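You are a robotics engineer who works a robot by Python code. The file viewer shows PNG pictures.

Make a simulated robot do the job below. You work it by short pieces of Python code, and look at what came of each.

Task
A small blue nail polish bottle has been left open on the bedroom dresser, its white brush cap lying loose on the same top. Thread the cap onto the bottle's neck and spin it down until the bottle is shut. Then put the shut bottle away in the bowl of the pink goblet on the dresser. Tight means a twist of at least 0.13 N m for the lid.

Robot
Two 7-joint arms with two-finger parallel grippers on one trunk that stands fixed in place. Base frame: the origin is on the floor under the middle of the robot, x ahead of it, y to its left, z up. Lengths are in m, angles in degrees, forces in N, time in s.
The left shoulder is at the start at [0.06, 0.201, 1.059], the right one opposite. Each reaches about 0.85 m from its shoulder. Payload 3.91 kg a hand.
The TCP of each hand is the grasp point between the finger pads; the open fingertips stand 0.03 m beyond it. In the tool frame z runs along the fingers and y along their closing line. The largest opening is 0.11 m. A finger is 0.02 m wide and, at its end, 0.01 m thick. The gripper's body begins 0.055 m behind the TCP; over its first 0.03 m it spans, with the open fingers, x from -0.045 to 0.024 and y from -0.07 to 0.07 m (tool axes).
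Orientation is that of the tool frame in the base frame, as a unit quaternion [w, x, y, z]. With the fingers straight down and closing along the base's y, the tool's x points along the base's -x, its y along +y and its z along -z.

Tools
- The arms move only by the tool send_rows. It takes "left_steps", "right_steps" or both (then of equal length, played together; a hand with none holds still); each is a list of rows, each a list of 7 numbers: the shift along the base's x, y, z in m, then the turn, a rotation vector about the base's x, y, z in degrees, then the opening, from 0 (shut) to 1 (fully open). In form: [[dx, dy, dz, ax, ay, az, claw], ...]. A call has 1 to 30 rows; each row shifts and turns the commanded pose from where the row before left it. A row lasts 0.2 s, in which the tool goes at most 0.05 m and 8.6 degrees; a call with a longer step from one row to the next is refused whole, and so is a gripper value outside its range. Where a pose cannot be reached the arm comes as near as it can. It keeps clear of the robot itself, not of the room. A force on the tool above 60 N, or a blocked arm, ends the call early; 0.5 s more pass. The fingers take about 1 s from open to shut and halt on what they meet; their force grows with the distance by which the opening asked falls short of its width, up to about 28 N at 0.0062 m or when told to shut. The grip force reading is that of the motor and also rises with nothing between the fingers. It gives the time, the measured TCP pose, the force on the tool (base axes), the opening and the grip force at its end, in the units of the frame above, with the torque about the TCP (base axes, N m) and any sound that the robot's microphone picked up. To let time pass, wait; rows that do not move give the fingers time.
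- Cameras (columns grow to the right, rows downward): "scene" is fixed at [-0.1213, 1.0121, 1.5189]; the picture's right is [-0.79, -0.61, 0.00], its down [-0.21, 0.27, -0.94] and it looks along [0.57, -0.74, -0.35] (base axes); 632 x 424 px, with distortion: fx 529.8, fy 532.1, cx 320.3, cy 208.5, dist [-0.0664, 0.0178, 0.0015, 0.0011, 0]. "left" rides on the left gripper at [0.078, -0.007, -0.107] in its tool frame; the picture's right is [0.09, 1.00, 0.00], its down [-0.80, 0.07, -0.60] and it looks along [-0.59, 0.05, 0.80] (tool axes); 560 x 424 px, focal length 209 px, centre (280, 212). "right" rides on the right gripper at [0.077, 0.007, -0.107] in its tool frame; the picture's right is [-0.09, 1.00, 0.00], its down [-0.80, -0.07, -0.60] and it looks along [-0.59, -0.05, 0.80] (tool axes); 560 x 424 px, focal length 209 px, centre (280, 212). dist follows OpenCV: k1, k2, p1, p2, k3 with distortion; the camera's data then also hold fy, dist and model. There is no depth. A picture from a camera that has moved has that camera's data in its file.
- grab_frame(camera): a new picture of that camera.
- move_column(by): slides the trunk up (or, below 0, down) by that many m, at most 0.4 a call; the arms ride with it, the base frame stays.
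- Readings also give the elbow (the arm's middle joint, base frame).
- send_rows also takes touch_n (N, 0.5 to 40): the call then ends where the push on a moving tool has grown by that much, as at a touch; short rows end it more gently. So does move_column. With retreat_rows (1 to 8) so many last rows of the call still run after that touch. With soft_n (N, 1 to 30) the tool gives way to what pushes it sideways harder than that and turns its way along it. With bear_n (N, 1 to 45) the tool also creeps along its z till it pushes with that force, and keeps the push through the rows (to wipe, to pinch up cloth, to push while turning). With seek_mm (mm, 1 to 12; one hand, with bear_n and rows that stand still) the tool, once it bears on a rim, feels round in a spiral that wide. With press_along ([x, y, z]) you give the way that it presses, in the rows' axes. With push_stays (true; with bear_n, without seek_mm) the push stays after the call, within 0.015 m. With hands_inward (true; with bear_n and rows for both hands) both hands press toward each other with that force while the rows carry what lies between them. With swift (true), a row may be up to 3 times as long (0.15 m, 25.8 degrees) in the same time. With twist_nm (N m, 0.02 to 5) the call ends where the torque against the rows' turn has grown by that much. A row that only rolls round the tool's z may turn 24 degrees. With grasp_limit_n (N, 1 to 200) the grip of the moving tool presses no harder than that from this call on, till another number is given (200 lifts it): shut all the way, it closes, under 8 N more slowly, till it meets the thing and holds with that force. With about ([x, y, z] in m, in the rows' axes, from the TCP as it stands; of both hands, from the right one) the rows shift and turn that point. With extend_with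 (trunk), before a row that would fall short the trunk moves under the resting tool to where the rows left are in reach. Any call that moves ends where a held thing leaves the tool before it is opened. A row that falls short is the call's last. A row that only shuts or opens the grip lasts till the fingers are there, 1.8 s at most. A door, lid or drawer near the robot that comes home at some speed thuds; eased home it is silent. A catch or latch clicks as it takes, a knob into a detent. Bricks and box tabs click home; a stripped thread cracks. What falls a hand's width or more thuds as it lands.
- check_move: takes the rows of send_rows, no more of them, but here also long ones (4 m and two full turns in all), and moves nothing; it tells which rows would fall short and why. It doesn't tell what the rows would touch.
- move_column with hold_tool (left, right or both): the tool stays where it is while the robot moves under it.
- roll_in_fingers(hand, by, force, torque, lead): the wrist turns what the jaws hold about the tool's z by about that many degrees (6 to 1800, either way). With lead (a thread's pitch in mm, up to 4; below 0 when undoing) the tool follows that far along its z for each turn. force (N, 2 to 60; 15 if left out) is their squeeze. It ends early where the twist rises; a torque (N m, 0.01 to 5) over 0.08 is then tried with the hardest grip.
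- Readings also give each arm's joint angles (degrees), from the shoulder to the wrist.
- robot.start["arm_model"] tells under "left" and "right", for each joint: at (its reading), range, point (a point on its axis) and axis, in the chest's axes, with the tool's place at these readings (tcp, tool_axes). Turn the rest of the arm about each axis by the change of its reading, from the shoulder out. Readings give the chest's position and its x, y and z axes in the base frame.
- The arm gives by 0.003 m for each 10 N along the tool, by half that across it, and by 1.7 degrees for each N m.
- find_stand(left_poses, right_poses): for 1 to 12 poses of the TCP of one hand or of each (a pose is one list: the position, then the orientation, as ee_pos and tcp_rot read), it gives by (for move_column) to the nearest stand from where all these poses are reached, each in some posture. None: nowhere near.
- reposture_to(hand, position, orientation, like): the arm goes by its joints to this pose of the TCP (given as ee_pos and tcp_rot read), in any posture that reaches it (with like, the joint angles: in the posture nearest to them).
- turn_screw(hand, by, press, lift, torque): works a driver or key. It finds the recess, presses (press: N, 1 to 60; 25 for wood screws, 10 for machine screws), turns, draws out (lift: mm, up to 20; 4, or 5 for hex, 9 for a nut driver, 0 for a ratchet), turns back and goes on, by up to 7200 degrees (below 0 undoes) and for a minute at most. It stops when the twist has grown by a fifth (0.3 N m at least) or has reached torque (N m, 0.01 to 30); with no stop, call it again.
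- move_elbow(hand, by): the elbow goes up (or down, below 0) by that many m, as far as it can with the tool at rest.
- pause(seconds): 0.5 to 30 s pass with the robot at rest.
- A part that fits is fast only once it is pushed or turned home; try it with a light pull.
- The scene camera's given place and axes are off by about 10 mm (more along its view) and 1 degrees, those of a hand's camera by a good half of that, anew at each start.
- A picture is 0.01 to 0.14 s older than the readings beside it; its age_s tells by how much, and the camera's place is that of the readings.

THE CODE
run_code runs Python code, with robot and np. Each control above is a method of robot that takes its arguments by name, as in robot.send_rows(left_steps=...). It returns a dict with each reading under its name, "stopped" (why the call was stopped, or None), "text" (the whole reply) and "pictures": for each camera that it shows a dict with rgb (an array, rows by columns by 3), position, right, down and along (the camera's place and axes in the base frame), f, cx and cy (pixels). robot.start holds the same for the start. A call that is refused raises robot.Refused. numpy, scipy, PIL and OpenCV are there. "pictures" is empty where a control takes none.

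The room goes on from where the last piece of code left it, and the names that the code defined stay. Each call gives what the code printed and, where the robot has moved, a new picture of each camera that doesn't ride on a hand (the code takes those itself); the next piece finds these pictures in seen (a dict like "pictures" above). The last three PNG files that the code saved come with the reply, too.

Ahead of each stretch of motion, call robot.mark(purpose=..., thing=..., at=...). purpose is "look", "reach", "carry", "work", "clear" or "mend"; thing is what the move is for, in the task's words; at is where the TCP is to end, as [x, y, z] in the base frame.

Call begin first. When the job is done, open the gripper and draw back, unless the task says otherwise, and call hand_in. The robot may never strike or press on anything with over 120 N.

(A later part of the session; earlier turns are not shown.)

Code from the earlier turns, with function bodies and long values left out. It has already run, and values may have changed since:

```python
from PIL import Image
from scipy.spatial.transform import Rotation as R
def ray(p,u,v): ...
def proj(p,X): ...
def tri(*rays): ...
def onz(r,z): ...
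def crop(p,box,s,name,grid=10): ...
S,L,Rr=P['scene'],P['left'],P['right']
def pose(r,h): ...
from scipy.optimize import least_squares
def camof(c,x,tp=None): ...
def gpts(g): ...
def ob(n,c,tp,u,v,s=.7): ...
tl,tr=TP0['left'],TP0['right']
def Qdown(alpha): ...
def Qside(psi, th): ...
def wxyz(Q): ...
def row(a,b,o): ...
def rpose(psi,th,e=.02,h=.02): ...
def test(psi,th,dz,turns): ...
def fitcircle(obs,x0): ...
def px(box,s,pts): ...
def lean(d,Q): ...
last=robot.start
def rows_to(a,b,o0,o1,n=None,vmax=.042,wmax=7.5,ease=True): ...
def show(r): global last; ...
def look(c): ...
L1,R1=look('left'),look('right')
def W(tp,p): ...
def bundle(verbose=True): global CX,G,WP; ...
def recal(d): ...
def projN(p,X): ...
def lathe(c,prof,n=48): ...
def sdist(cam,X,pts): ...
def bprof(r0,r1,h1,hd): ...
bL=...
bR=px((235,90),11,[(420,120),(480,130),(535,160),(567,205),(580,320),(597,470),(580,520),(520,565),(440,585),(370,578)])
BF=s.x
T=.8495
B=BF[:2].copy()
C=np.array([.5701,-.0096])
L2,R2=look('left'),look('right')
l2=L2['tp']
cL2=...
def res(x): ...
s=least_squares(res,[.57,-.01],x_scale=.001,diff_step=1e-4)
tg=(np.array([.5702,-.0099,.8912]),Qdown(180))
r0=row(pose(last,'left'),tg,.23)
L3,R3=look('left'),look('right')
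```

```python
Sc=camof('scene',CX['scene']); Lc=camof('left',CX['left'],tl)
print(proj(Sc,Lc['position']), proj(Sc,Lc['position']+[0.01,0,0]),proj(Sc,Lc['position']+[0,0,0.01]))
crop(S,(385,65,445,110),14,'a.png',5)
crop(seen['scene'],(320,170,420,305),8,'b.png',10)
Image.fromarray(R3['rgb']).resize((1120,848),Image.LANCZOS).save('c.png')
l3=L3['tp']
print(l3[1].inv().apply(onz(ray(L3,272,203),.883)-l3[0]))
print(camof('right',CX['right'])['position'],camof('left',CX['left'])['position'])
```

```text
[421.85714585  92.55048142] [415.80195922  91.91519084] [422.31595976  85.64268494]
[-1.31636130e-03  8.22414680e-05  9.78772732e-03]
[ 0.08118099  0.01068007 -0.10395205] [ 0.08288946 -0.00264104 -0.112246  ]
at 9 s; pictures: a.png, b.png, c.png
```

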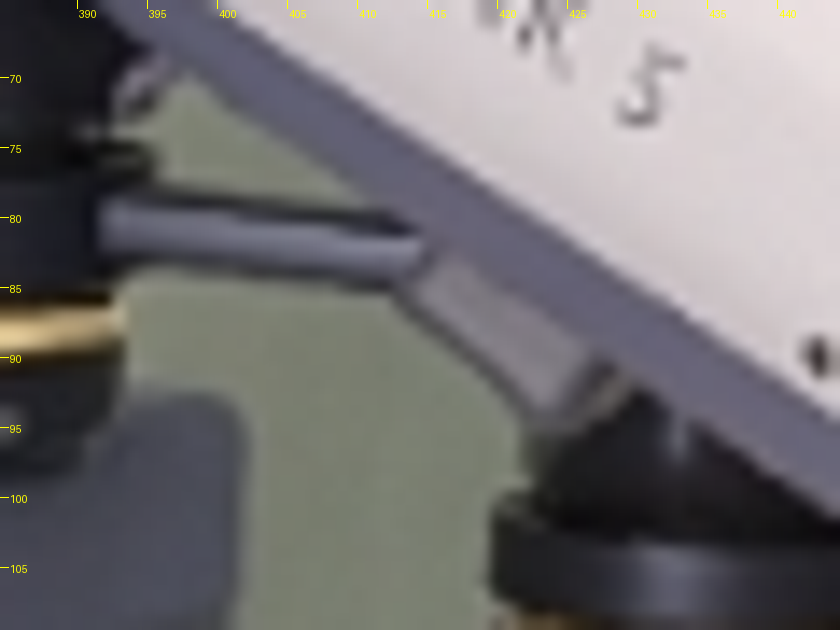

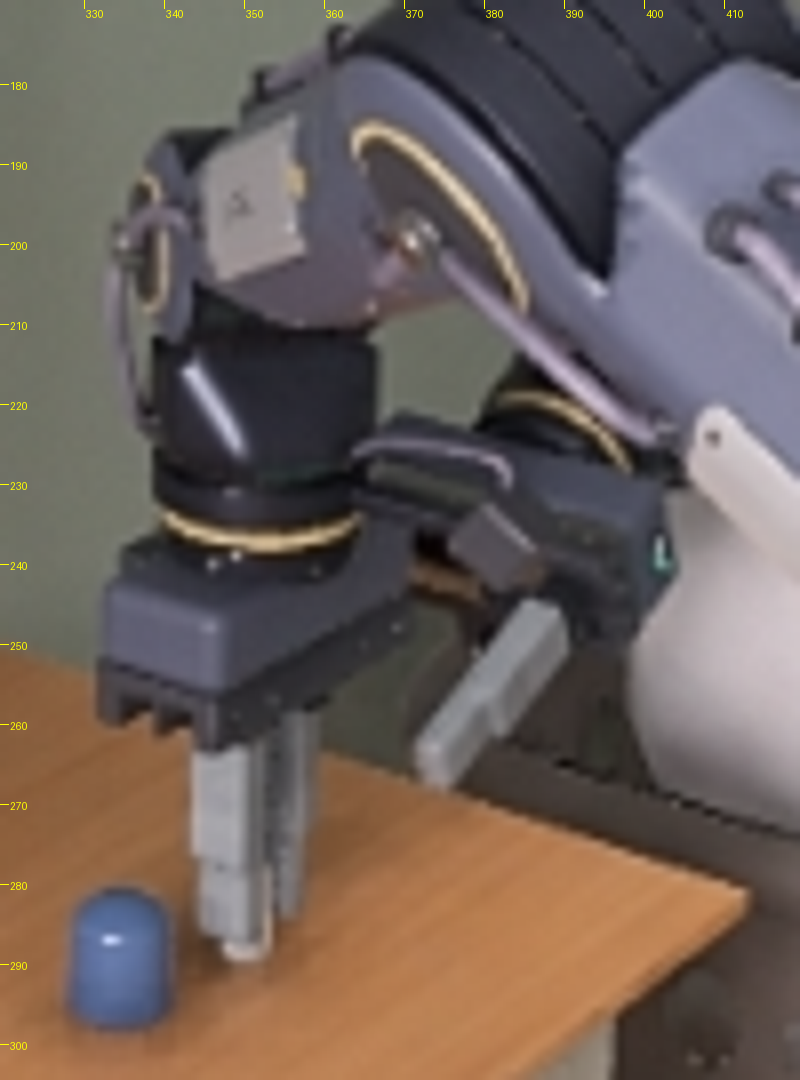

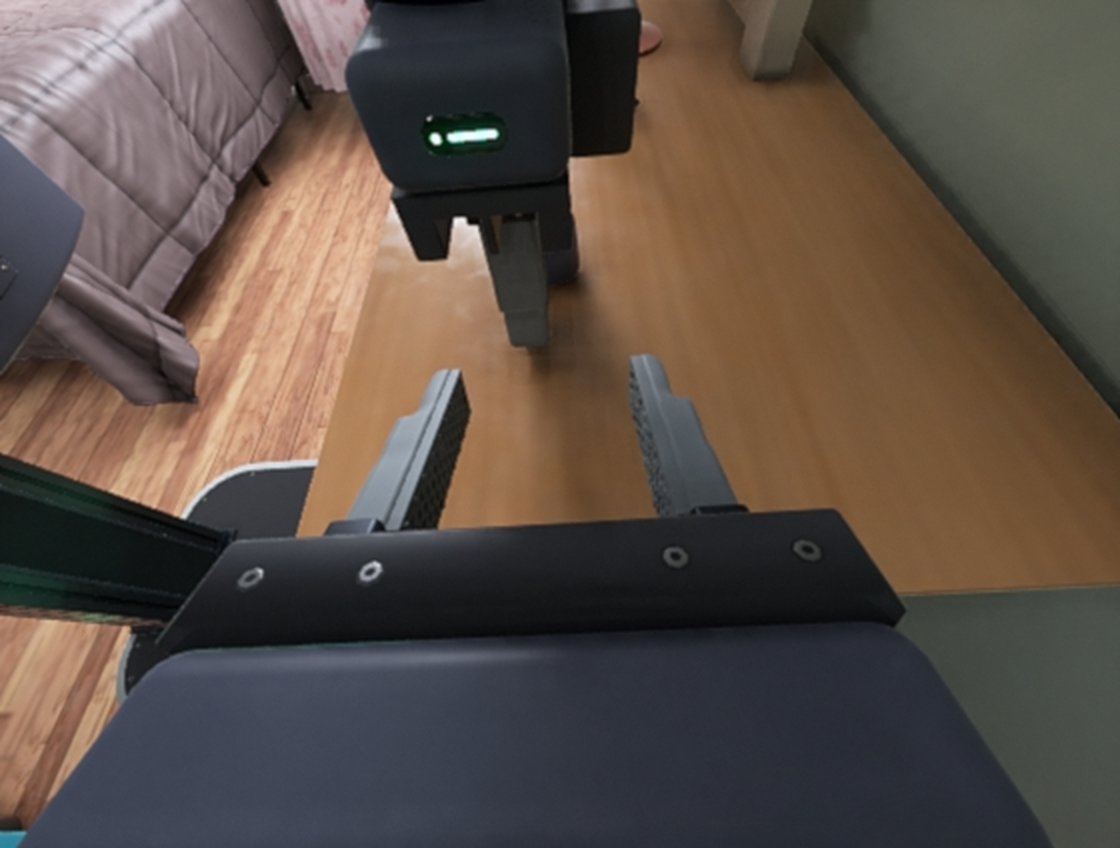

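```python
from scipy.interpolate import CubicSpline, PchipInterpolator
from scipy.spatial.transform import Slerp
def path_rows(start,wps,ts,ops):
    """smooth rows through waypoints (pos,Q) at row numbers ts; ops: openings at the same knots (start first)"""
    ks=[0]+list(ts); ps=np.array([start[0]]+[w[0] for w in wps])
    f=PchipInterpolator([-1]+ks+[ks[-1]+1],np.vstack([ps[:1],ps,ps[-1:]]))
    rv=np.array([np.zeros(3)]+[(w[1]*start[1].inv()).as_rotvec() for w in wps])
    g=PchipInterpolator([-1]+ks+[ks[-1]+1],np.vstack([rv[:1],rv,rv[-1:]]))
    out=[];prev=start
    for i in range(1,ks[-1]+1):
        cur=(f(i),R.from_rotvec(g(i))*start[1]); out.append(row(prev,cur,float(np.interp(i,ks,ops)))); prev=cur
    return out
lp,rp=pose(last,'left'),pose(last,'right')
lt=(np.r_[B,T+.0433+.058],Qdown(180))
Ls=path_rows(lp,[(lp[0]+[.001,.004,.035],Qdown(180)),(lp[0]+[.005,.022,.057],Qdown(180)),lt,lt],[3,5,8,12],[0]*5)
rt=rpose(90,23,e=.019,h=.020); print(rt[0])
Rs=path_rows(rp,[rp,((rp[0]+rt[0])/2+[0,0,.002],rt[1]),rt],[2,7,12],[.55,.55,.55,.45])
print(robot.check_move(left_steps=Ls,right_steps=Rs)['text'])
robot.mark(purpose='reach',thing='blue nail polish bottle',at=list(rt[0]))
show(robot.send_rows(left_steps=Ls,right_steps=Rs))
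L4,R4=look('left'),look('right')
crop(L4,(200,110,350,240),7,'a.png',10)
crop(R4,(200,60,360,250),5,'b.png',10)
```

```text
[0.58082991 0.02858504 0.87692389]
every row is in reach
clock: 11.5
left_ee_pos: [0.5767, 0.0463, 0.9515]
left_tcp_rot: [0.003, -0.004, 1.0, -0.003]
left_contact_force: [-0.5, 0.7, 1.0]
left_moment: [0.01, 0.0, 0.03]
left_opening: 0.014
left_grip_force: 15.8
left_joint angles: [-11.5, 54.9, 14.7, 66.2, -32.7, 70.3, 35.3]
left_elbow: [0.3287, 0.2175, 1.2613]
right_ee_pos: [0.579, 0.0253, 0.8781]
right_tcp_rot: [-0.391, 0.589, 0.59, 0.391]
right_contact_force: [-0.1, 0.2, 0.6]
right_moment: [-0.01, 0.02, -0.02]
right_opening: 0.0497
right_grip_force: 0.0
right_joint angles: [-7.1, 68.3, -12.0, 71.4, 69.4, 65.1, 46.3]
right_elbow: [0.3694, -0.2115, 1.1883]
left joints allow a turn about the tool's z of: [220.0, -180.0]
right joints allow a turn about the tool's z of: [120.0, -280.0]
trunk travel left (down, up): [-0.503, 0.087]
chest position: [0.0033, -0.0002, 1.0598]
chest axes: [[1.0, 0.0, -0.0029], [0.0, 1.0, 0.0001], [0.0029, -0.0001, 1.0]]
at 11 s; pictures: scene, a.png, b.png
```

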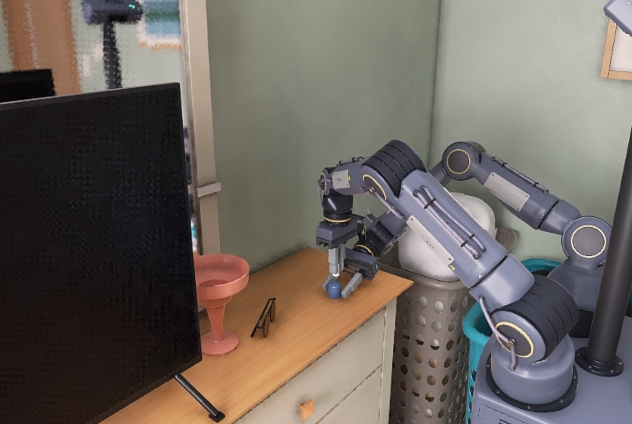

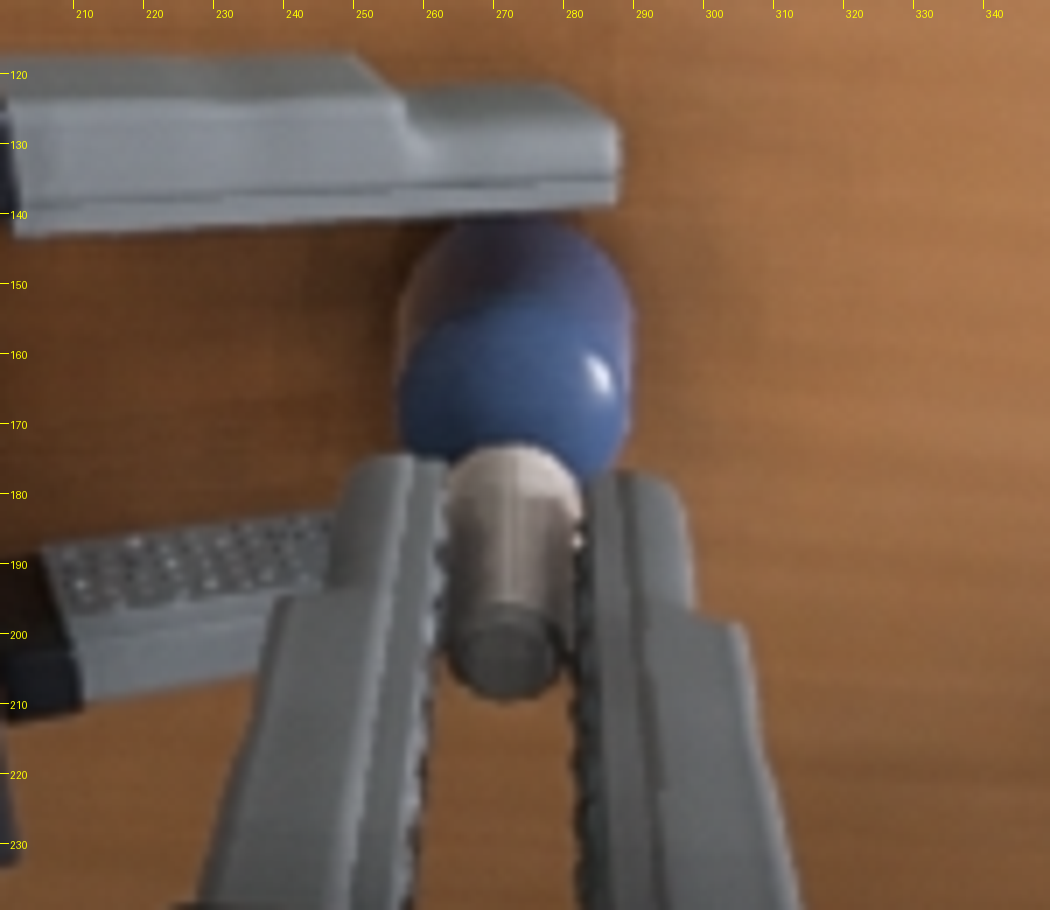

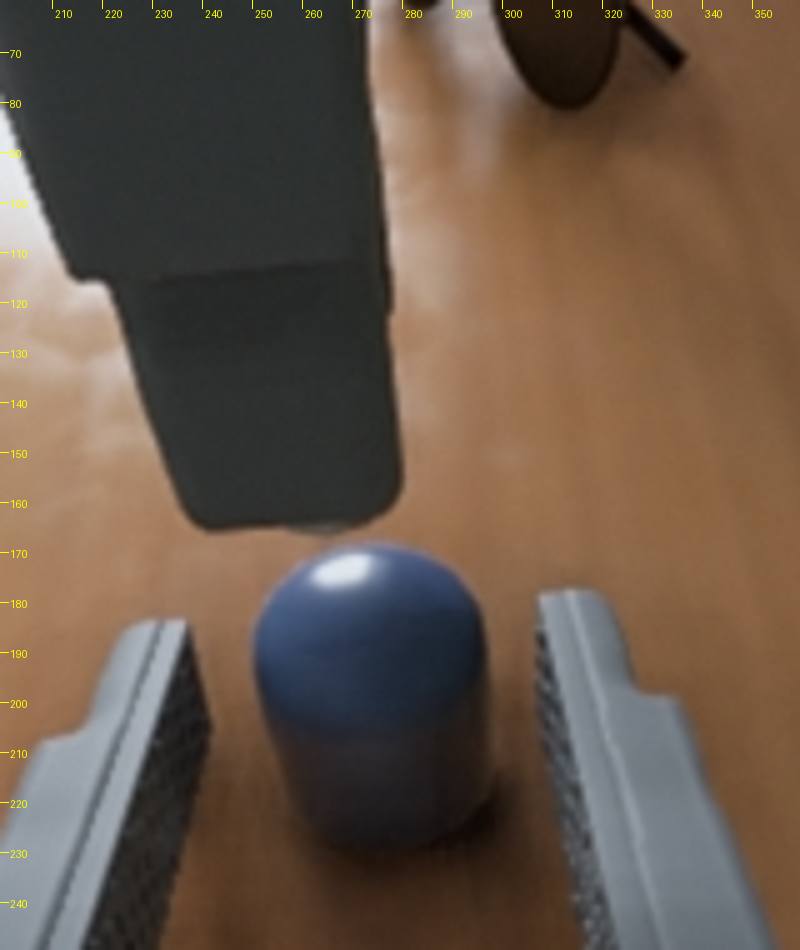

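```python
bR4=px((200,60),5,[(253,650),(268,600),(315,560),(375,543),(435,560),(475,605),(488,670),(492,780),(280,770),(262,700)])
bL4=px((200,110),7,[(398,330),(425,255),(470,218),(580,230),(620,280),(634,340),(630,420),(612,465),(398,410),(405,445)])
def fitB(obs,free=False):
    def res(x):
        X=lathe([x[0],x[1],T],bprof(*(x[2:] if free else BF[2:])))
        return np.concatenate([sdist(c,X,p) for c,p in obs])
    s=least_squares(res,BF if free else BF[:2],x_scale=.001,diff_step=1e-4); return s.x.round(4),s.fun.round(1)
print(fitB([(R4,bR4)]));print(fitB([(L4,bL4)]));print(fitB([(L4,bL4),(R4,bR4),(L1,bL),(R1,bR)],True))
l4,r4=L4['tp'],R4['tp']
print(r4[1].inv().apply(np.r_[B,T+.02]-r4[0]))
print(proj(R4,W(l4,(0,-.0165,.0295))),'seen 257.5,164.5')
```

```text
(array([0.58  , 0.0458]), array([-0.6, -0.3,  0.1,  0.8, -0. , -1. , -0. ,  0.6,  0.5, -0.1]))
(array([0.58  , 0.0457]), array([ 1. ,  0.1, -0.1, -0.3, -0.1,  0.9, -0. , -0.1, -0.4, -0.1]))
(array([0.5803, 0.0458, 0.0165, 0.0157, 0.033 , 0.007 ]), array([ 1.1,  0.3,  0.2, -0.2, -0.1,  0.8,  0. , -0.3, -0.2, -0.2, -0.1,
       -0.1, -0.1,  0.4, -0.5, -1.4, -0.3,  0.2,  0.8,  0.4,  0.1, -0.1,
       -0.3, -0.8, -1.2, -0.5,  0.2,  0.5, -0.1, -0. ,  0.2,  0.7,  0.7,
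        0.5,  0.4,  0.1,  0.8,  0.1, -0.1, -0.5, -0.2,  0.1,  0.7, -0.1,
       -0.8, -0.9, -0.6]))
[0.0001554  0.00184766 0.02248234]
[258.5797985  163.00939331] seen 257.5,164.5
at 11 s; pictures: none, as the robot has not moved
```

```python
B=np.array([.5801,.0458])
lt=(np.array([.5797,.0458,.946]),Qdown(180))
l0=np.array(row(pose(last,'left'),lt,0)); print(l0.round(4))
l0[3:6]*=.6
robot.mark(purpose='reach',thing='blue nail polish bottle',at=[.580,.0288,.877])
show(robot.send_rows(left_steps=[list(l0/2),list(l0/2),[0]*7],right_steps=[[.0005,.002,-.0005,0,0,0,.41],[.0005,.0015,-.0005,0,0,0,.37],[0,0,0,0,0,0,0]],grasp_limit_n=200))
L5,R5=look('left'),look('right')
crop(L5,(220,120,330,230),9,'a.png',10)
crop(R5,(215,120,335,250),7,'b.png',10)
```

```text
[ 0.003  -0.0005 -0.0055  0.3438  0.3438 -0.4584  0.    ]
clock: 12.7
left_ee_pos: [0.5809, 0.0462, 0.9453]
left_tcp_rot: [-0.002, 0.0, 1.0, 0.001]
left_contact_force: [0.3, 0.4, -0.7]
left_moment: [-0.02, 0.02, 0.0]
left_opening: 0.0136
left_grip_force: 27.4
left_joint angles: [-11.6, 56.3, 14.5, 64.7, -32.9, 70.9, 34.5]
left_elbow: [0.336, 0.2107, 1.2534]
right_ee_pos: [0.581, 0.0292, 0.8768]
right_tcp_rot: [-0.391, 0.589, 0.59, 0.39]
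right_contact_force: [0.4, 0.1, -0.4]
right_moment: [-0.01, -0.02, 0.01]
right_opening: 0.0333
right_grip_force: 27.8
right_joint angles: [-7.3, 68.7, -11.9, 70.8, 69.5, 64.9, 46.7]
right_elbow: [0.3747, -0.2038, 1.1895]
left joints allow a turn about the tool's z of: [220.0, -180.0]
right joints allow a turn about the tool's z of: [120.0, -280.0]
trunk travel left (down, up): [-0.503, 0.087]
chest position: [0.0034, -0.0002, 1.0598]
chest axes: [[1.0, 0.0, -0.0029], [0.0, 1.0, 0.0001], [0.0029, -0.0001, 1.0]]
at 13 s; pictures: scene, a.png, b.png
```

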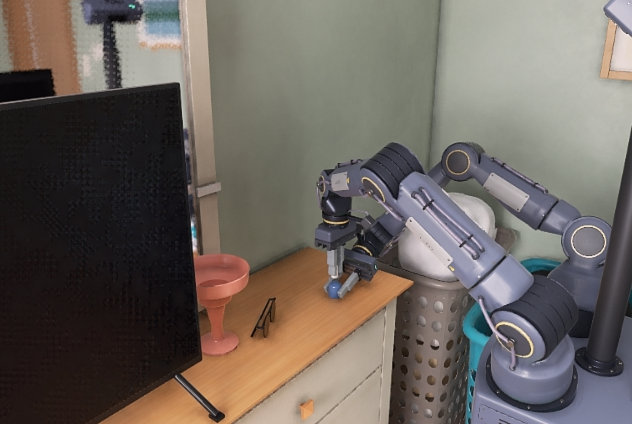

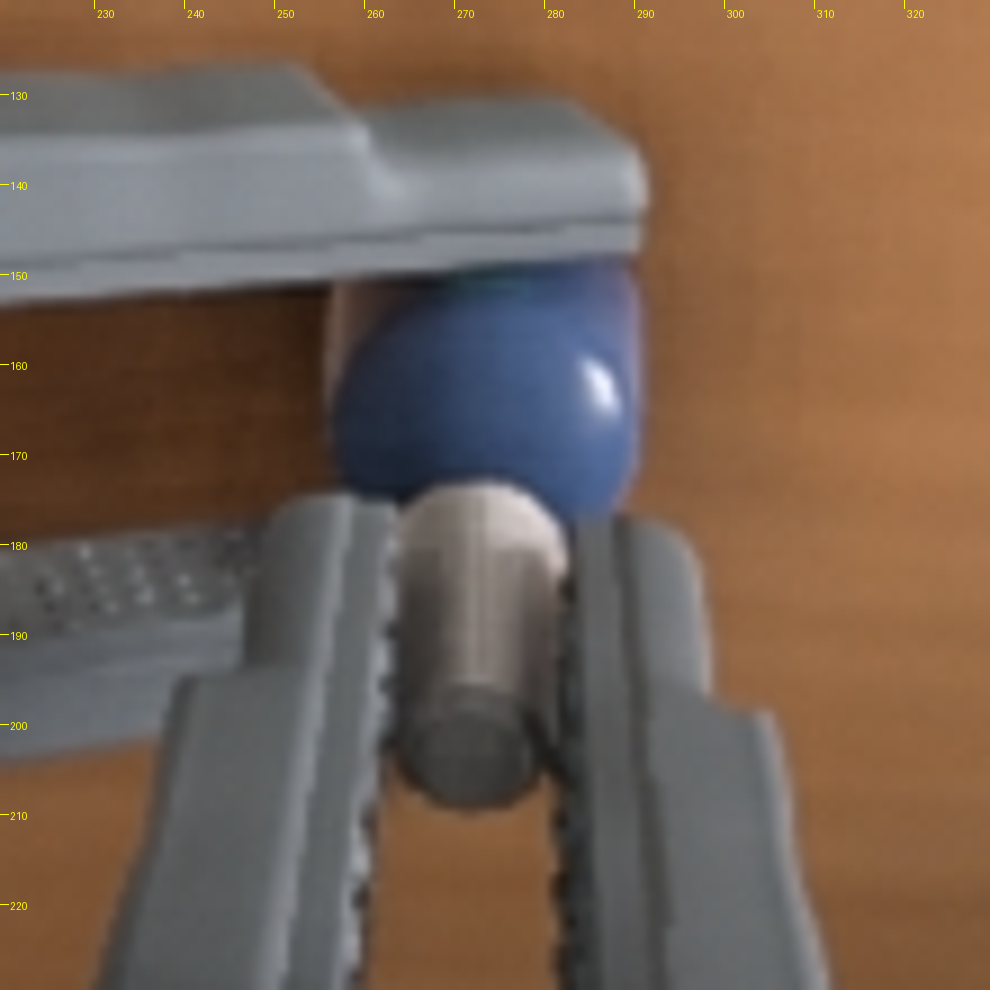

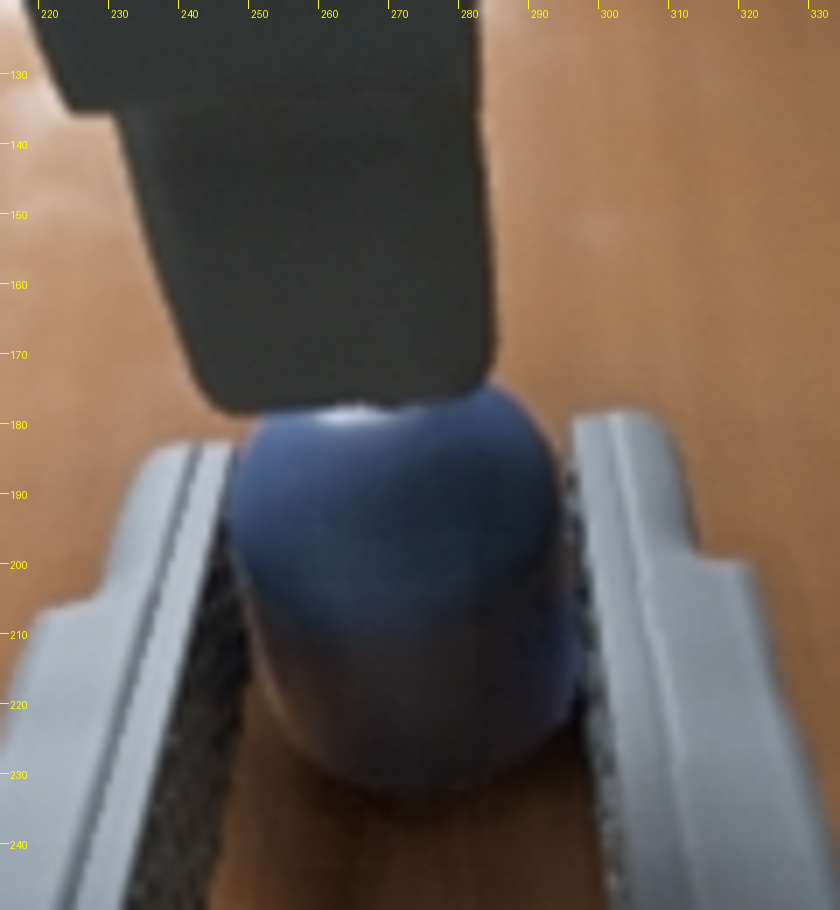

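```python
bR5=px((215,120),7,[(228,520),(240,460),(268,415),(500,388),(540,430),(560,490),(582,690),(550,740),(490,778),(420,795),(350,780),(290,735),(250,640)])
bL5=px((220,120),9,[(328,300),(325,400),(335,470),(640,300),(643,380),(636,460),(620,510)])
print(fitB([(R5,bR5)]));print(fitB([(L5,bL5)]));print(fitB([(L5,bL5),(R5,bR5)]))
l5=L5['tp']; camL=camof('left',CX['left'])
cL5=px((220,120),9,[(400,530),(430,495),(480,482),(530,495),(560,530),(568,565),(543,770),(515,800),(470,810),(425,798),(400,765)])
def res(x):
    a=lathe([x[0],x[1],x[2]],[(.0079,0)]); b=lathe([x[3],x[4],x[2]-.0325],[(.0067,0)])
    return np.r_[sdist(camL,np.vstack([a,b]),cL5),(x[2]-.0433)/.0003]
s=least_squares(res,[0,0,.0433,0,0],x_scale=.001); print(s.x.round(4),s.fun.round(1))
print('cap bottom world',W(l5,s.x[:3]),'top',W(l5,[s.x[3],s.x[4],.0108]))
print(proj(R5,W(l5,(0,-.0165,.0295))),'seen 264,177.5')
```

```text
(array([0.5805, 0.0464]), array([-0.4, -0.4,  0.3,  0. , -0.5, -0.4,  1.8,  0.6, -0.6, -0.6, -0.6,
        0.6,  1.5]))
(array([0.5794, 0.0464]), array([ 1.5,  0.3,  0.2,  0.9,  0.5, -0. ,  0.9]))
(array([0.5804, 0.0464]), array([ 1.6,  0.4, -0.2,  1.1,  0.7, -0.1,  0.4, -0.5, -0.4,  0.2,  0. ,
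       -0.5, -0.4,  1.9,  0.6, -0.6, -0.6, -0.5,  0.6,  1.4]))
[-0.0025  0.0003  0.0433 -0.0009  0.    ] [ 0.2  0.1 -0.1  0.  -0.   0.2 -0.5  0.1  0.2  0.2 -0.5  0. ]
cap bottom world [0.58326325 0.04663328 0.90198946] top [0.58173961 0.04624127 0.93449662]
[263.7441761  176.24001975] seen 264,177.5
at 13 s; pictures: none, as the robot has not moved
```

```python
print(proj(R2,W(l2,(0,-.0245,.0295))),'seen 263.3,180')
print(proj(R3,W(l3,(0,-.0165,.0295))),'seen 264.7,172.3')
print('cap axis at finger plane',proj(R3,[.5701,l3[0][1]-.0165,l3[0][2]-.0295]))
from PIL import ImageDraw
def overlay(cam,box,s,Xs,name):
    crop(cam,box,s,name,5); im=Image.open(name); d=ImageDraw.Draw(im)
    for X in Xs:
        u=projN(cam,X); u=(u-[box[0],box[1]]+.5)*s
        d.line([tuple(p) for p in np.vstack([u,u[:1]])],fill=(0,255,0))
    im.save(name)
for cam,nm in ((L2,'a.png'),(L3,'b.png')):
    overlay(cam,(250,160,375,245),9,[lathe([.5701,-.0098,T],[(.0079,0)]),lathe([.5701,-.0098,T],[(.0062,.033)]),lathe([.5801,.0458,T],[(.0165,0)]),lathe([.5801,.0458,T],[(.0157,.033)])],nm)
overlay(L1,(250,130,375,215),9,[lathe([.5701,-.0098,T],[(.0079,0)]),lathe([.5701,-.0098,T],[(.0062,.033)]),lathe([.5801,.0458,T],[(.0165,0)]),lathe([.5801,.0458,T],[(.0157,.033)])],'c.png')
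```

```text
[263.81700132 180.62554231] seen 263.3,180
[264.68518186 172.11389725] seen 264.7,172.3
cap axis at finger plane [265.19518826 172.12336819]
at 13 s; pictures: a.png, b.png, c.png
```

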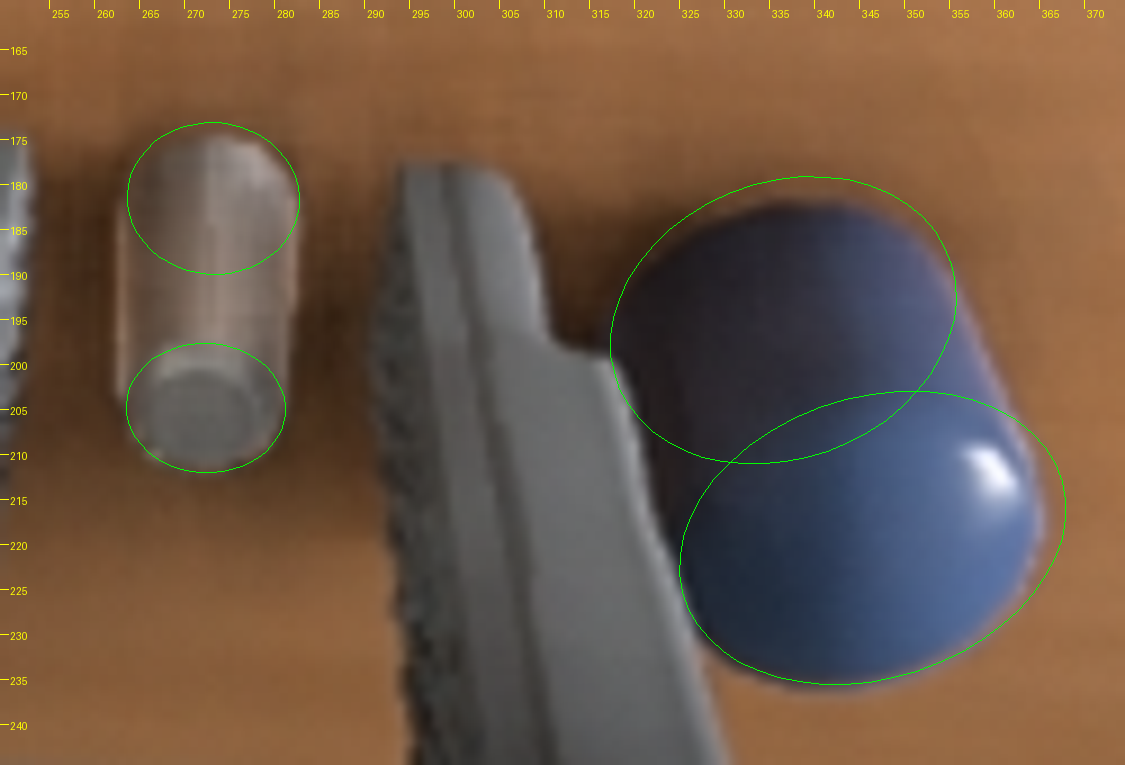

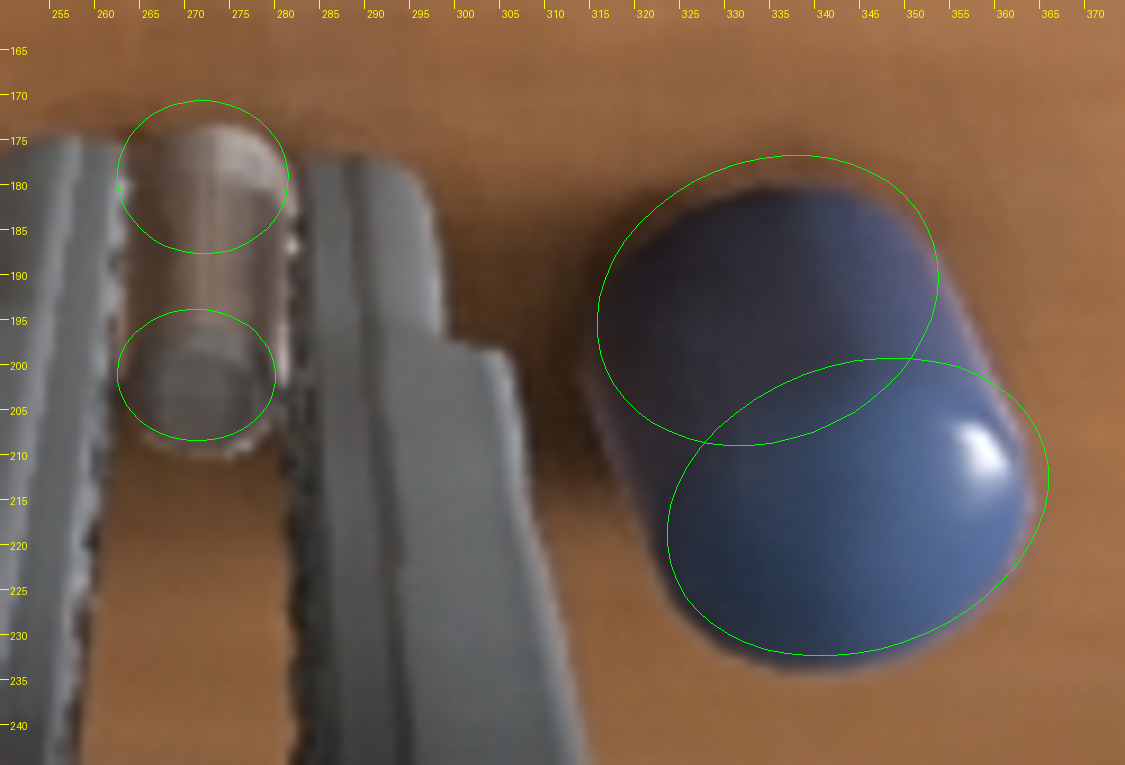

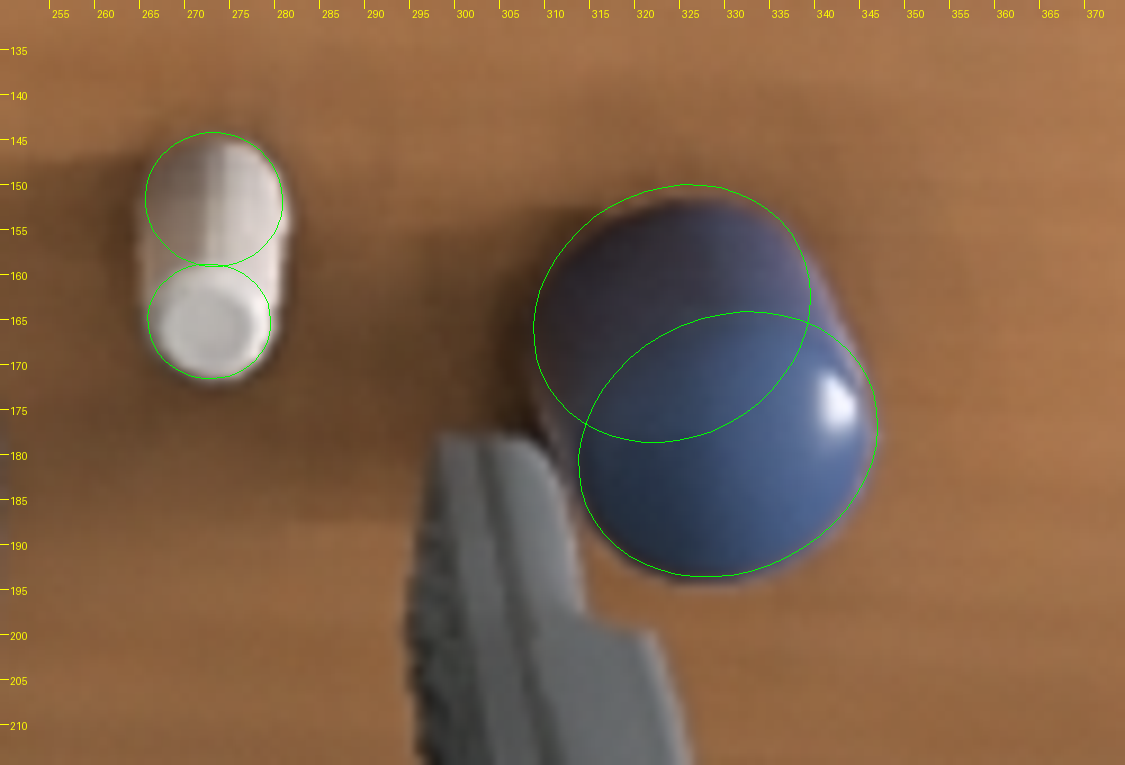

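```python
robot.mark(purpose='carry',thing='white brush cap',at=[.579,.0462,.937])
show(robot.send_rows(left_steps=[[-.0008,0,-.003,0,0,0,0],[-.0005,0,-.003,0,0,0,0],[0,0,-.002,0,0,0,0]],touch_n=3))
L6,R6=look('left'),look('right')
crop(L6,(235,135,315,220),12,'a.png',5)
crop(R6,(215,120,335,250),7,'b.png',10)
```

```text
clock: 14.3
left_ee_pos: [0.5801, 0.0454, 0.9368]
left_tcp_rot: [-0.002, 0.0, 1.0, 0.001]
left_contact_force: [-0.4, -0.1, 0.2]
left_moment: [0.0, 0.0, -0.03]
left_opening: 0.0136
left_grip_force: 28.1
left_joint angles: [-11.4, 56.8, 14.3, 65.4, -33.1, 69.7, 34.8]
left_elbow: [0.3389, 0.2133, 1.2506]
right_ee_pos: [0.5811, 0.0291, 0.877]
right_tcp_rot: [-0.391, 0.589, 0.59, 0.39]
right_contact_force: [-0.3, -0.4, 0.3]
right_moment: [-0.06, 0.04, -0.02]
right_opening: 0.0333
right_grip_force: 27.6
right_joint angles: [-7.3, 68.7, -11.9, 70.8, 69.5, 65.0, 46.7]
right_elbow: [0.3747, -0.2038, 1.1895]
left joints allow a turn about the tool's z of: [220.0, -180.0]
trunk travel left (down, up): [-0.503, 0.087]
chest position: [0.0034, -0.0002, 1.0599]
chest axes: [[1.0, 0.0, -0.0029], [0.0, 1.0, 0.0001], [0.0029, -0.0001, 1.0]]
stopped in row 3 (left hand): the force on the tool changed by as much as was asked; the commanded pose now lies on the row's line, as far along as the tool got
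at 14 s; pictures: scene, a.png, b.png
```

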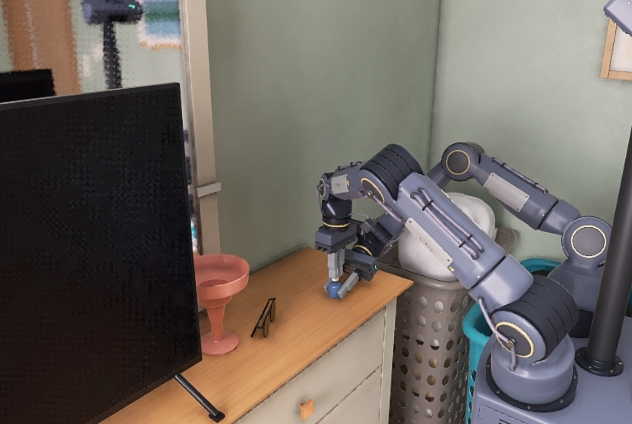

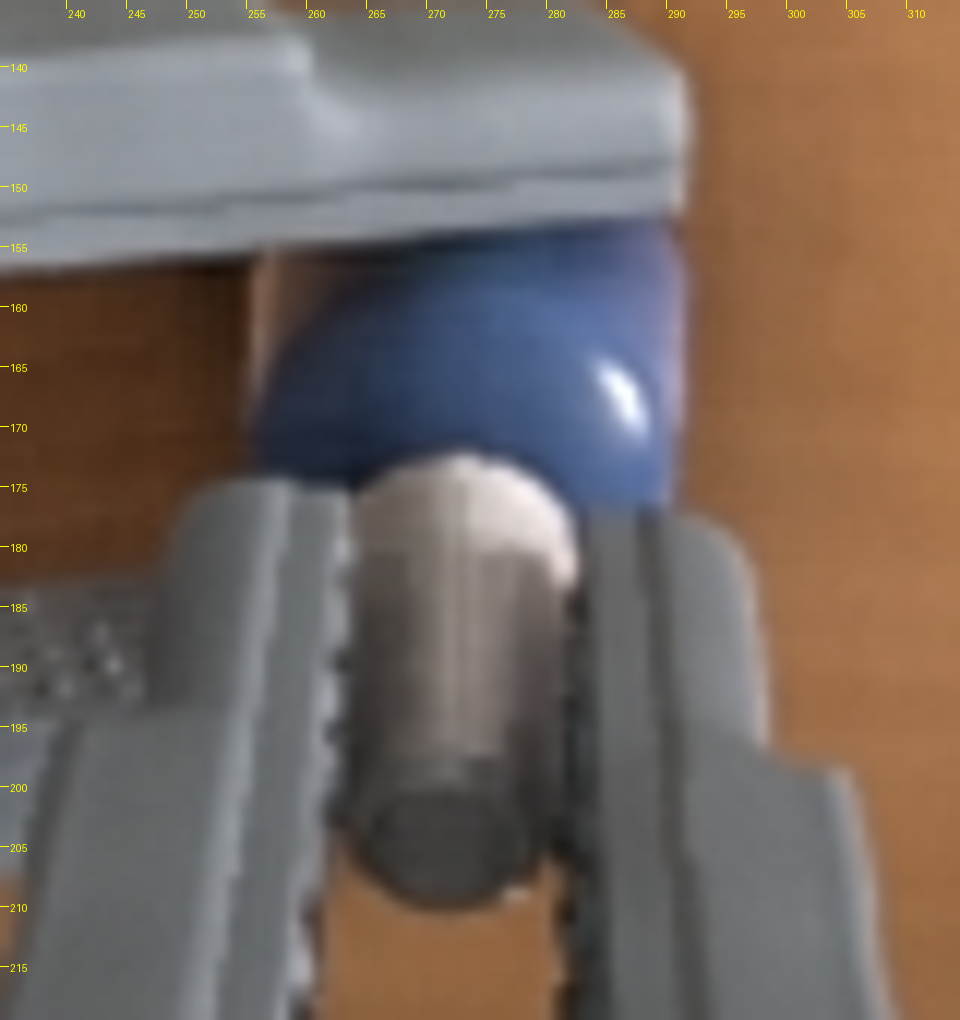

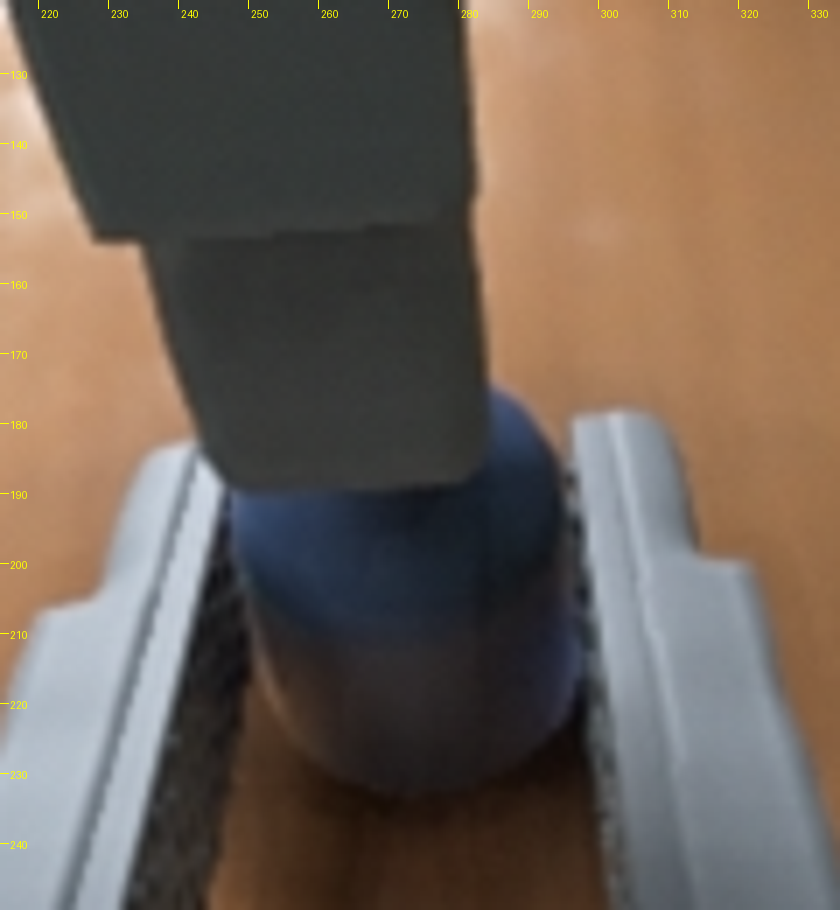

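```python
l6=L6['tp']
def capfit(pts,zb=.042):
    def res(x):
        a=lathe([x[0],x[1],zb],[(.0076,0)]); b=lathe([x[2],x[3],zb-.0315],[(.0064,0)])
        return sdist(camL,np.vstack([a,b]),pts)
    s=least_squares(res,[0,0,0,0],x_scale=.001); return s.x,s.fun.round(1)
cL6=px((235,135),12,[(352,500),(400,468),(465,453),(525,475),(568,520),(578,560),(540,860),(500,897),(445,912),(385,895),(345,850)])
for pts,tp in((cL5,l5),(cL6,l6)):
    x,f=capfit(pts); print(x.round(4),f,W(tp,[x[0],x[1],.042]).round(4),W(tp,[x[2],x[3],.0105]).round(4))
bL6=px((235,135),12,[(250,300),(246,420),(248,470),(686,280),(685,400),(674,490)])
print(fitB([(L6,bL6),(R6,bR5)]))
print(proj(R6,W(l6,(0,-.0165,.0295))),'seen 264.7,189')
overlay(L6,(235,135,315,220),12,[lathe([.5806,.0464,T],[(.0076,.045)]),lathe([.5806,.0464,T],[(.0064,.0765)]),lathe([.5806,.0464,T],[(.0157,.033)])],'a.png')
crop(seen['scene'],(315,245,365,305),16,'b.png',5)
```

```text
[-0.0015  0.0004 -0.0011  0.    ] [ 0.4  0.1 -0.2 -0.   0.   0.5 -0.3  0.1  0.1  0.2 -0.4] [0.5823 0.0466 0.9033] [0.5819 0.0462 0.9348]
[-0.0008  0.0002 -0.0019 -0.0002] [ 0.9 -0.1 -0.2 -0.3  0.2  0.7 -0.1 -0.1  0.2  0.  -0.2] [0.5808 0.0456 0.8948] [0.582  0.0452 0.9263]
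(array([0.5805, 0.0461]), array([ 1.7,  0.7,  0.4,  1.3,  0.3, -0.6, -0.5, -0.2,  0.6,  0.4, -0.2,
       -0.4,  1.8,  0.4, -0.9, -1. , -0.9,  0.4,  1.3]))
[264.34363949 188.55969566] seen 264.7,189
at 14 s; pictures: a.png, b.png
```

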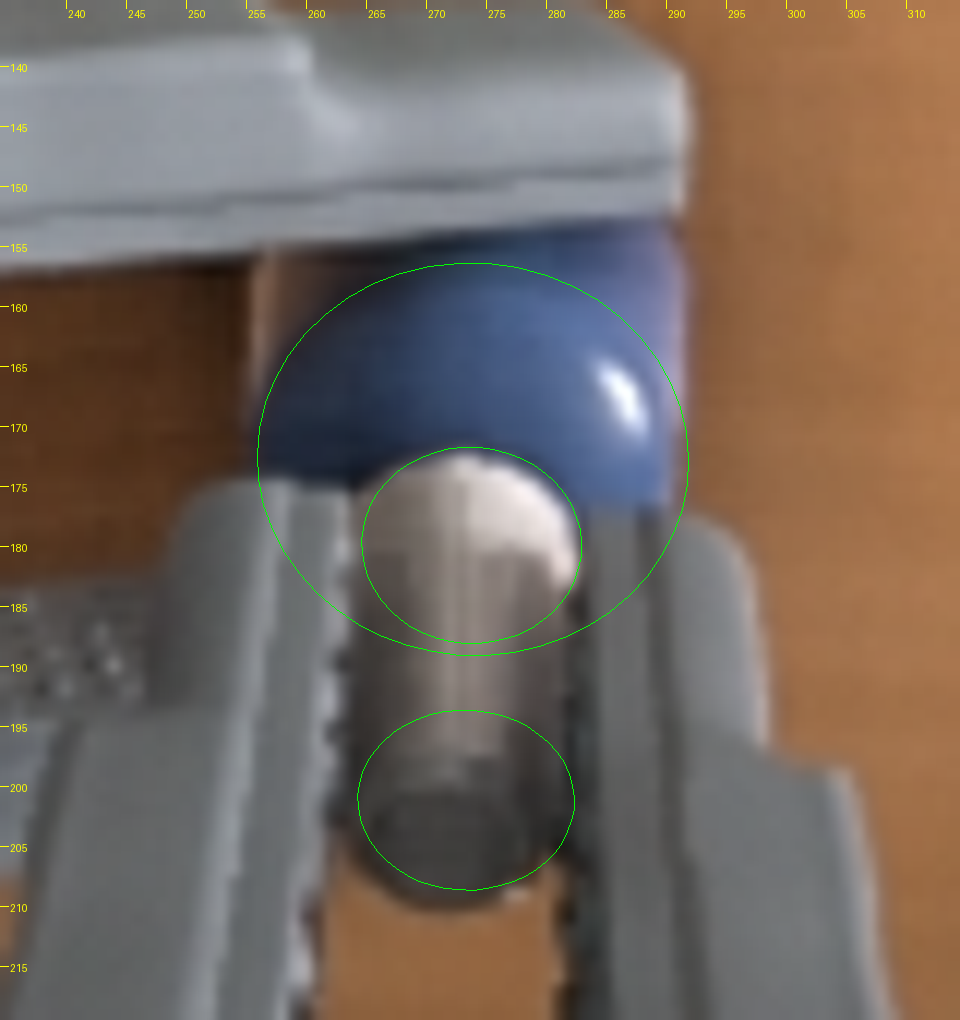

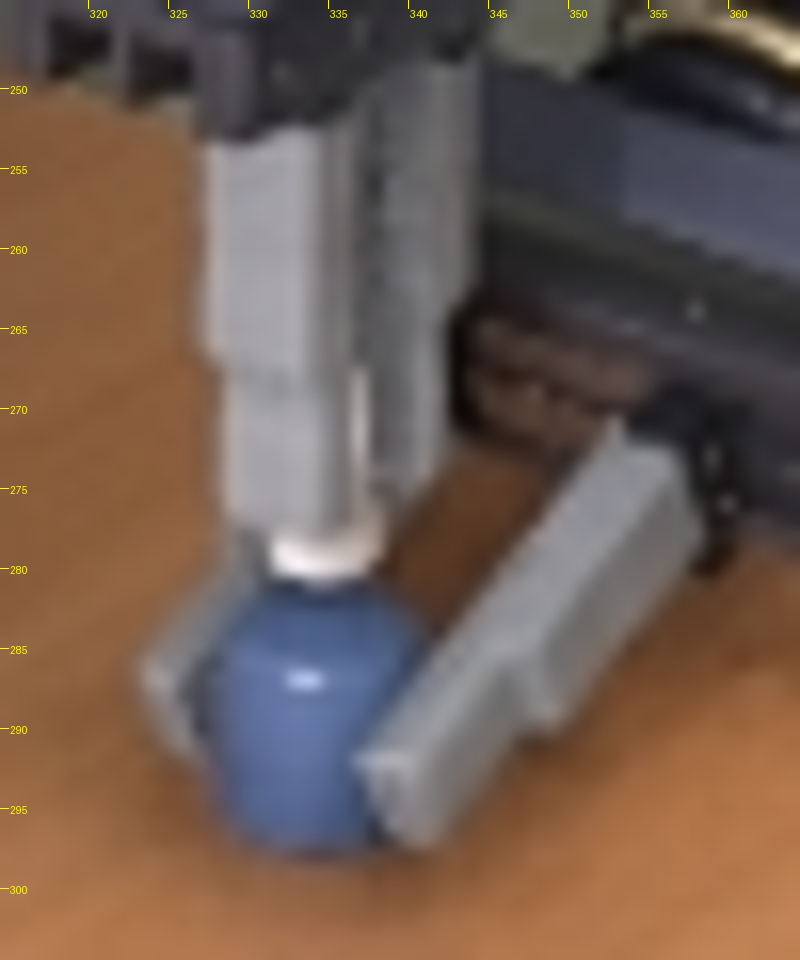

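```python
robot.mark(purpose='work',thing='white brush cap',at=[.5792,.046,.934])
show(robot.send_rows(left_steps=[[-.0005,.0003,0,0,0,0,0],[-.0005,.0003,0,0,0,0,0],[0]*7,[0]*7],bear_n=4))
L7,R7=look('left'),look('right')
crop(L7,(235,135,315,220),12,'a.png',5)
crop(R7,(215,120,335,250),7,'b.png',10)
```

```text
clock: 15.3
left_ee_pos: [0.5798, 0.0462, 0.9353]
left_tcp_rot: [-0.001, 0.0, 1.0, 0.001]
left_contact_force: [-0.2, 0.6, 4.4]
left_mean force: [-0.02, -0.05, 3.66]
left_moment: [-0.02, -0.06, -0.03]
left_opening: 0.0136
left_grip_force: 28.3
left_joint angles: [-11.4, 56.8, 14.2, 65.7, -33.2, 69.3, 34.9]
left_elbow: [0.3389, 0.2133, 1.2506]
right_ee_pos: [0.581, 0.029, 0.8769]
right_tcp_rot: [-0.39, 0.589, 0.59, 0.39]
right_contact_force: [1.1, 0.8, 0.1]
right_mean force: [0.41, -0.08, 0.38]
right_moment: [-0.07, -0.02, 0.0]
right_opening: 0.0333
right_grip_force: 28.1
right_joint angles: [-7.3, 68.8, -12.0, 70.8, 69.4, 64.9, 46.7]
right_elbow: [0.3747, -0.2038, 1.1895]
left joints allow a turn about the tool's z of: [220.0, -180.0]
trunk travel left (down, up): [-0.503, 0.087]
chest position: [0.0032, -0.0002, 1.0599]
chest axes: [[1.0, 0.0, -0.0027], [0.0, 1.0, 0.0001], [0.0027, -0.0001, 1.0]]
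at 15 s; pictures: scene, a.png, b.png
```

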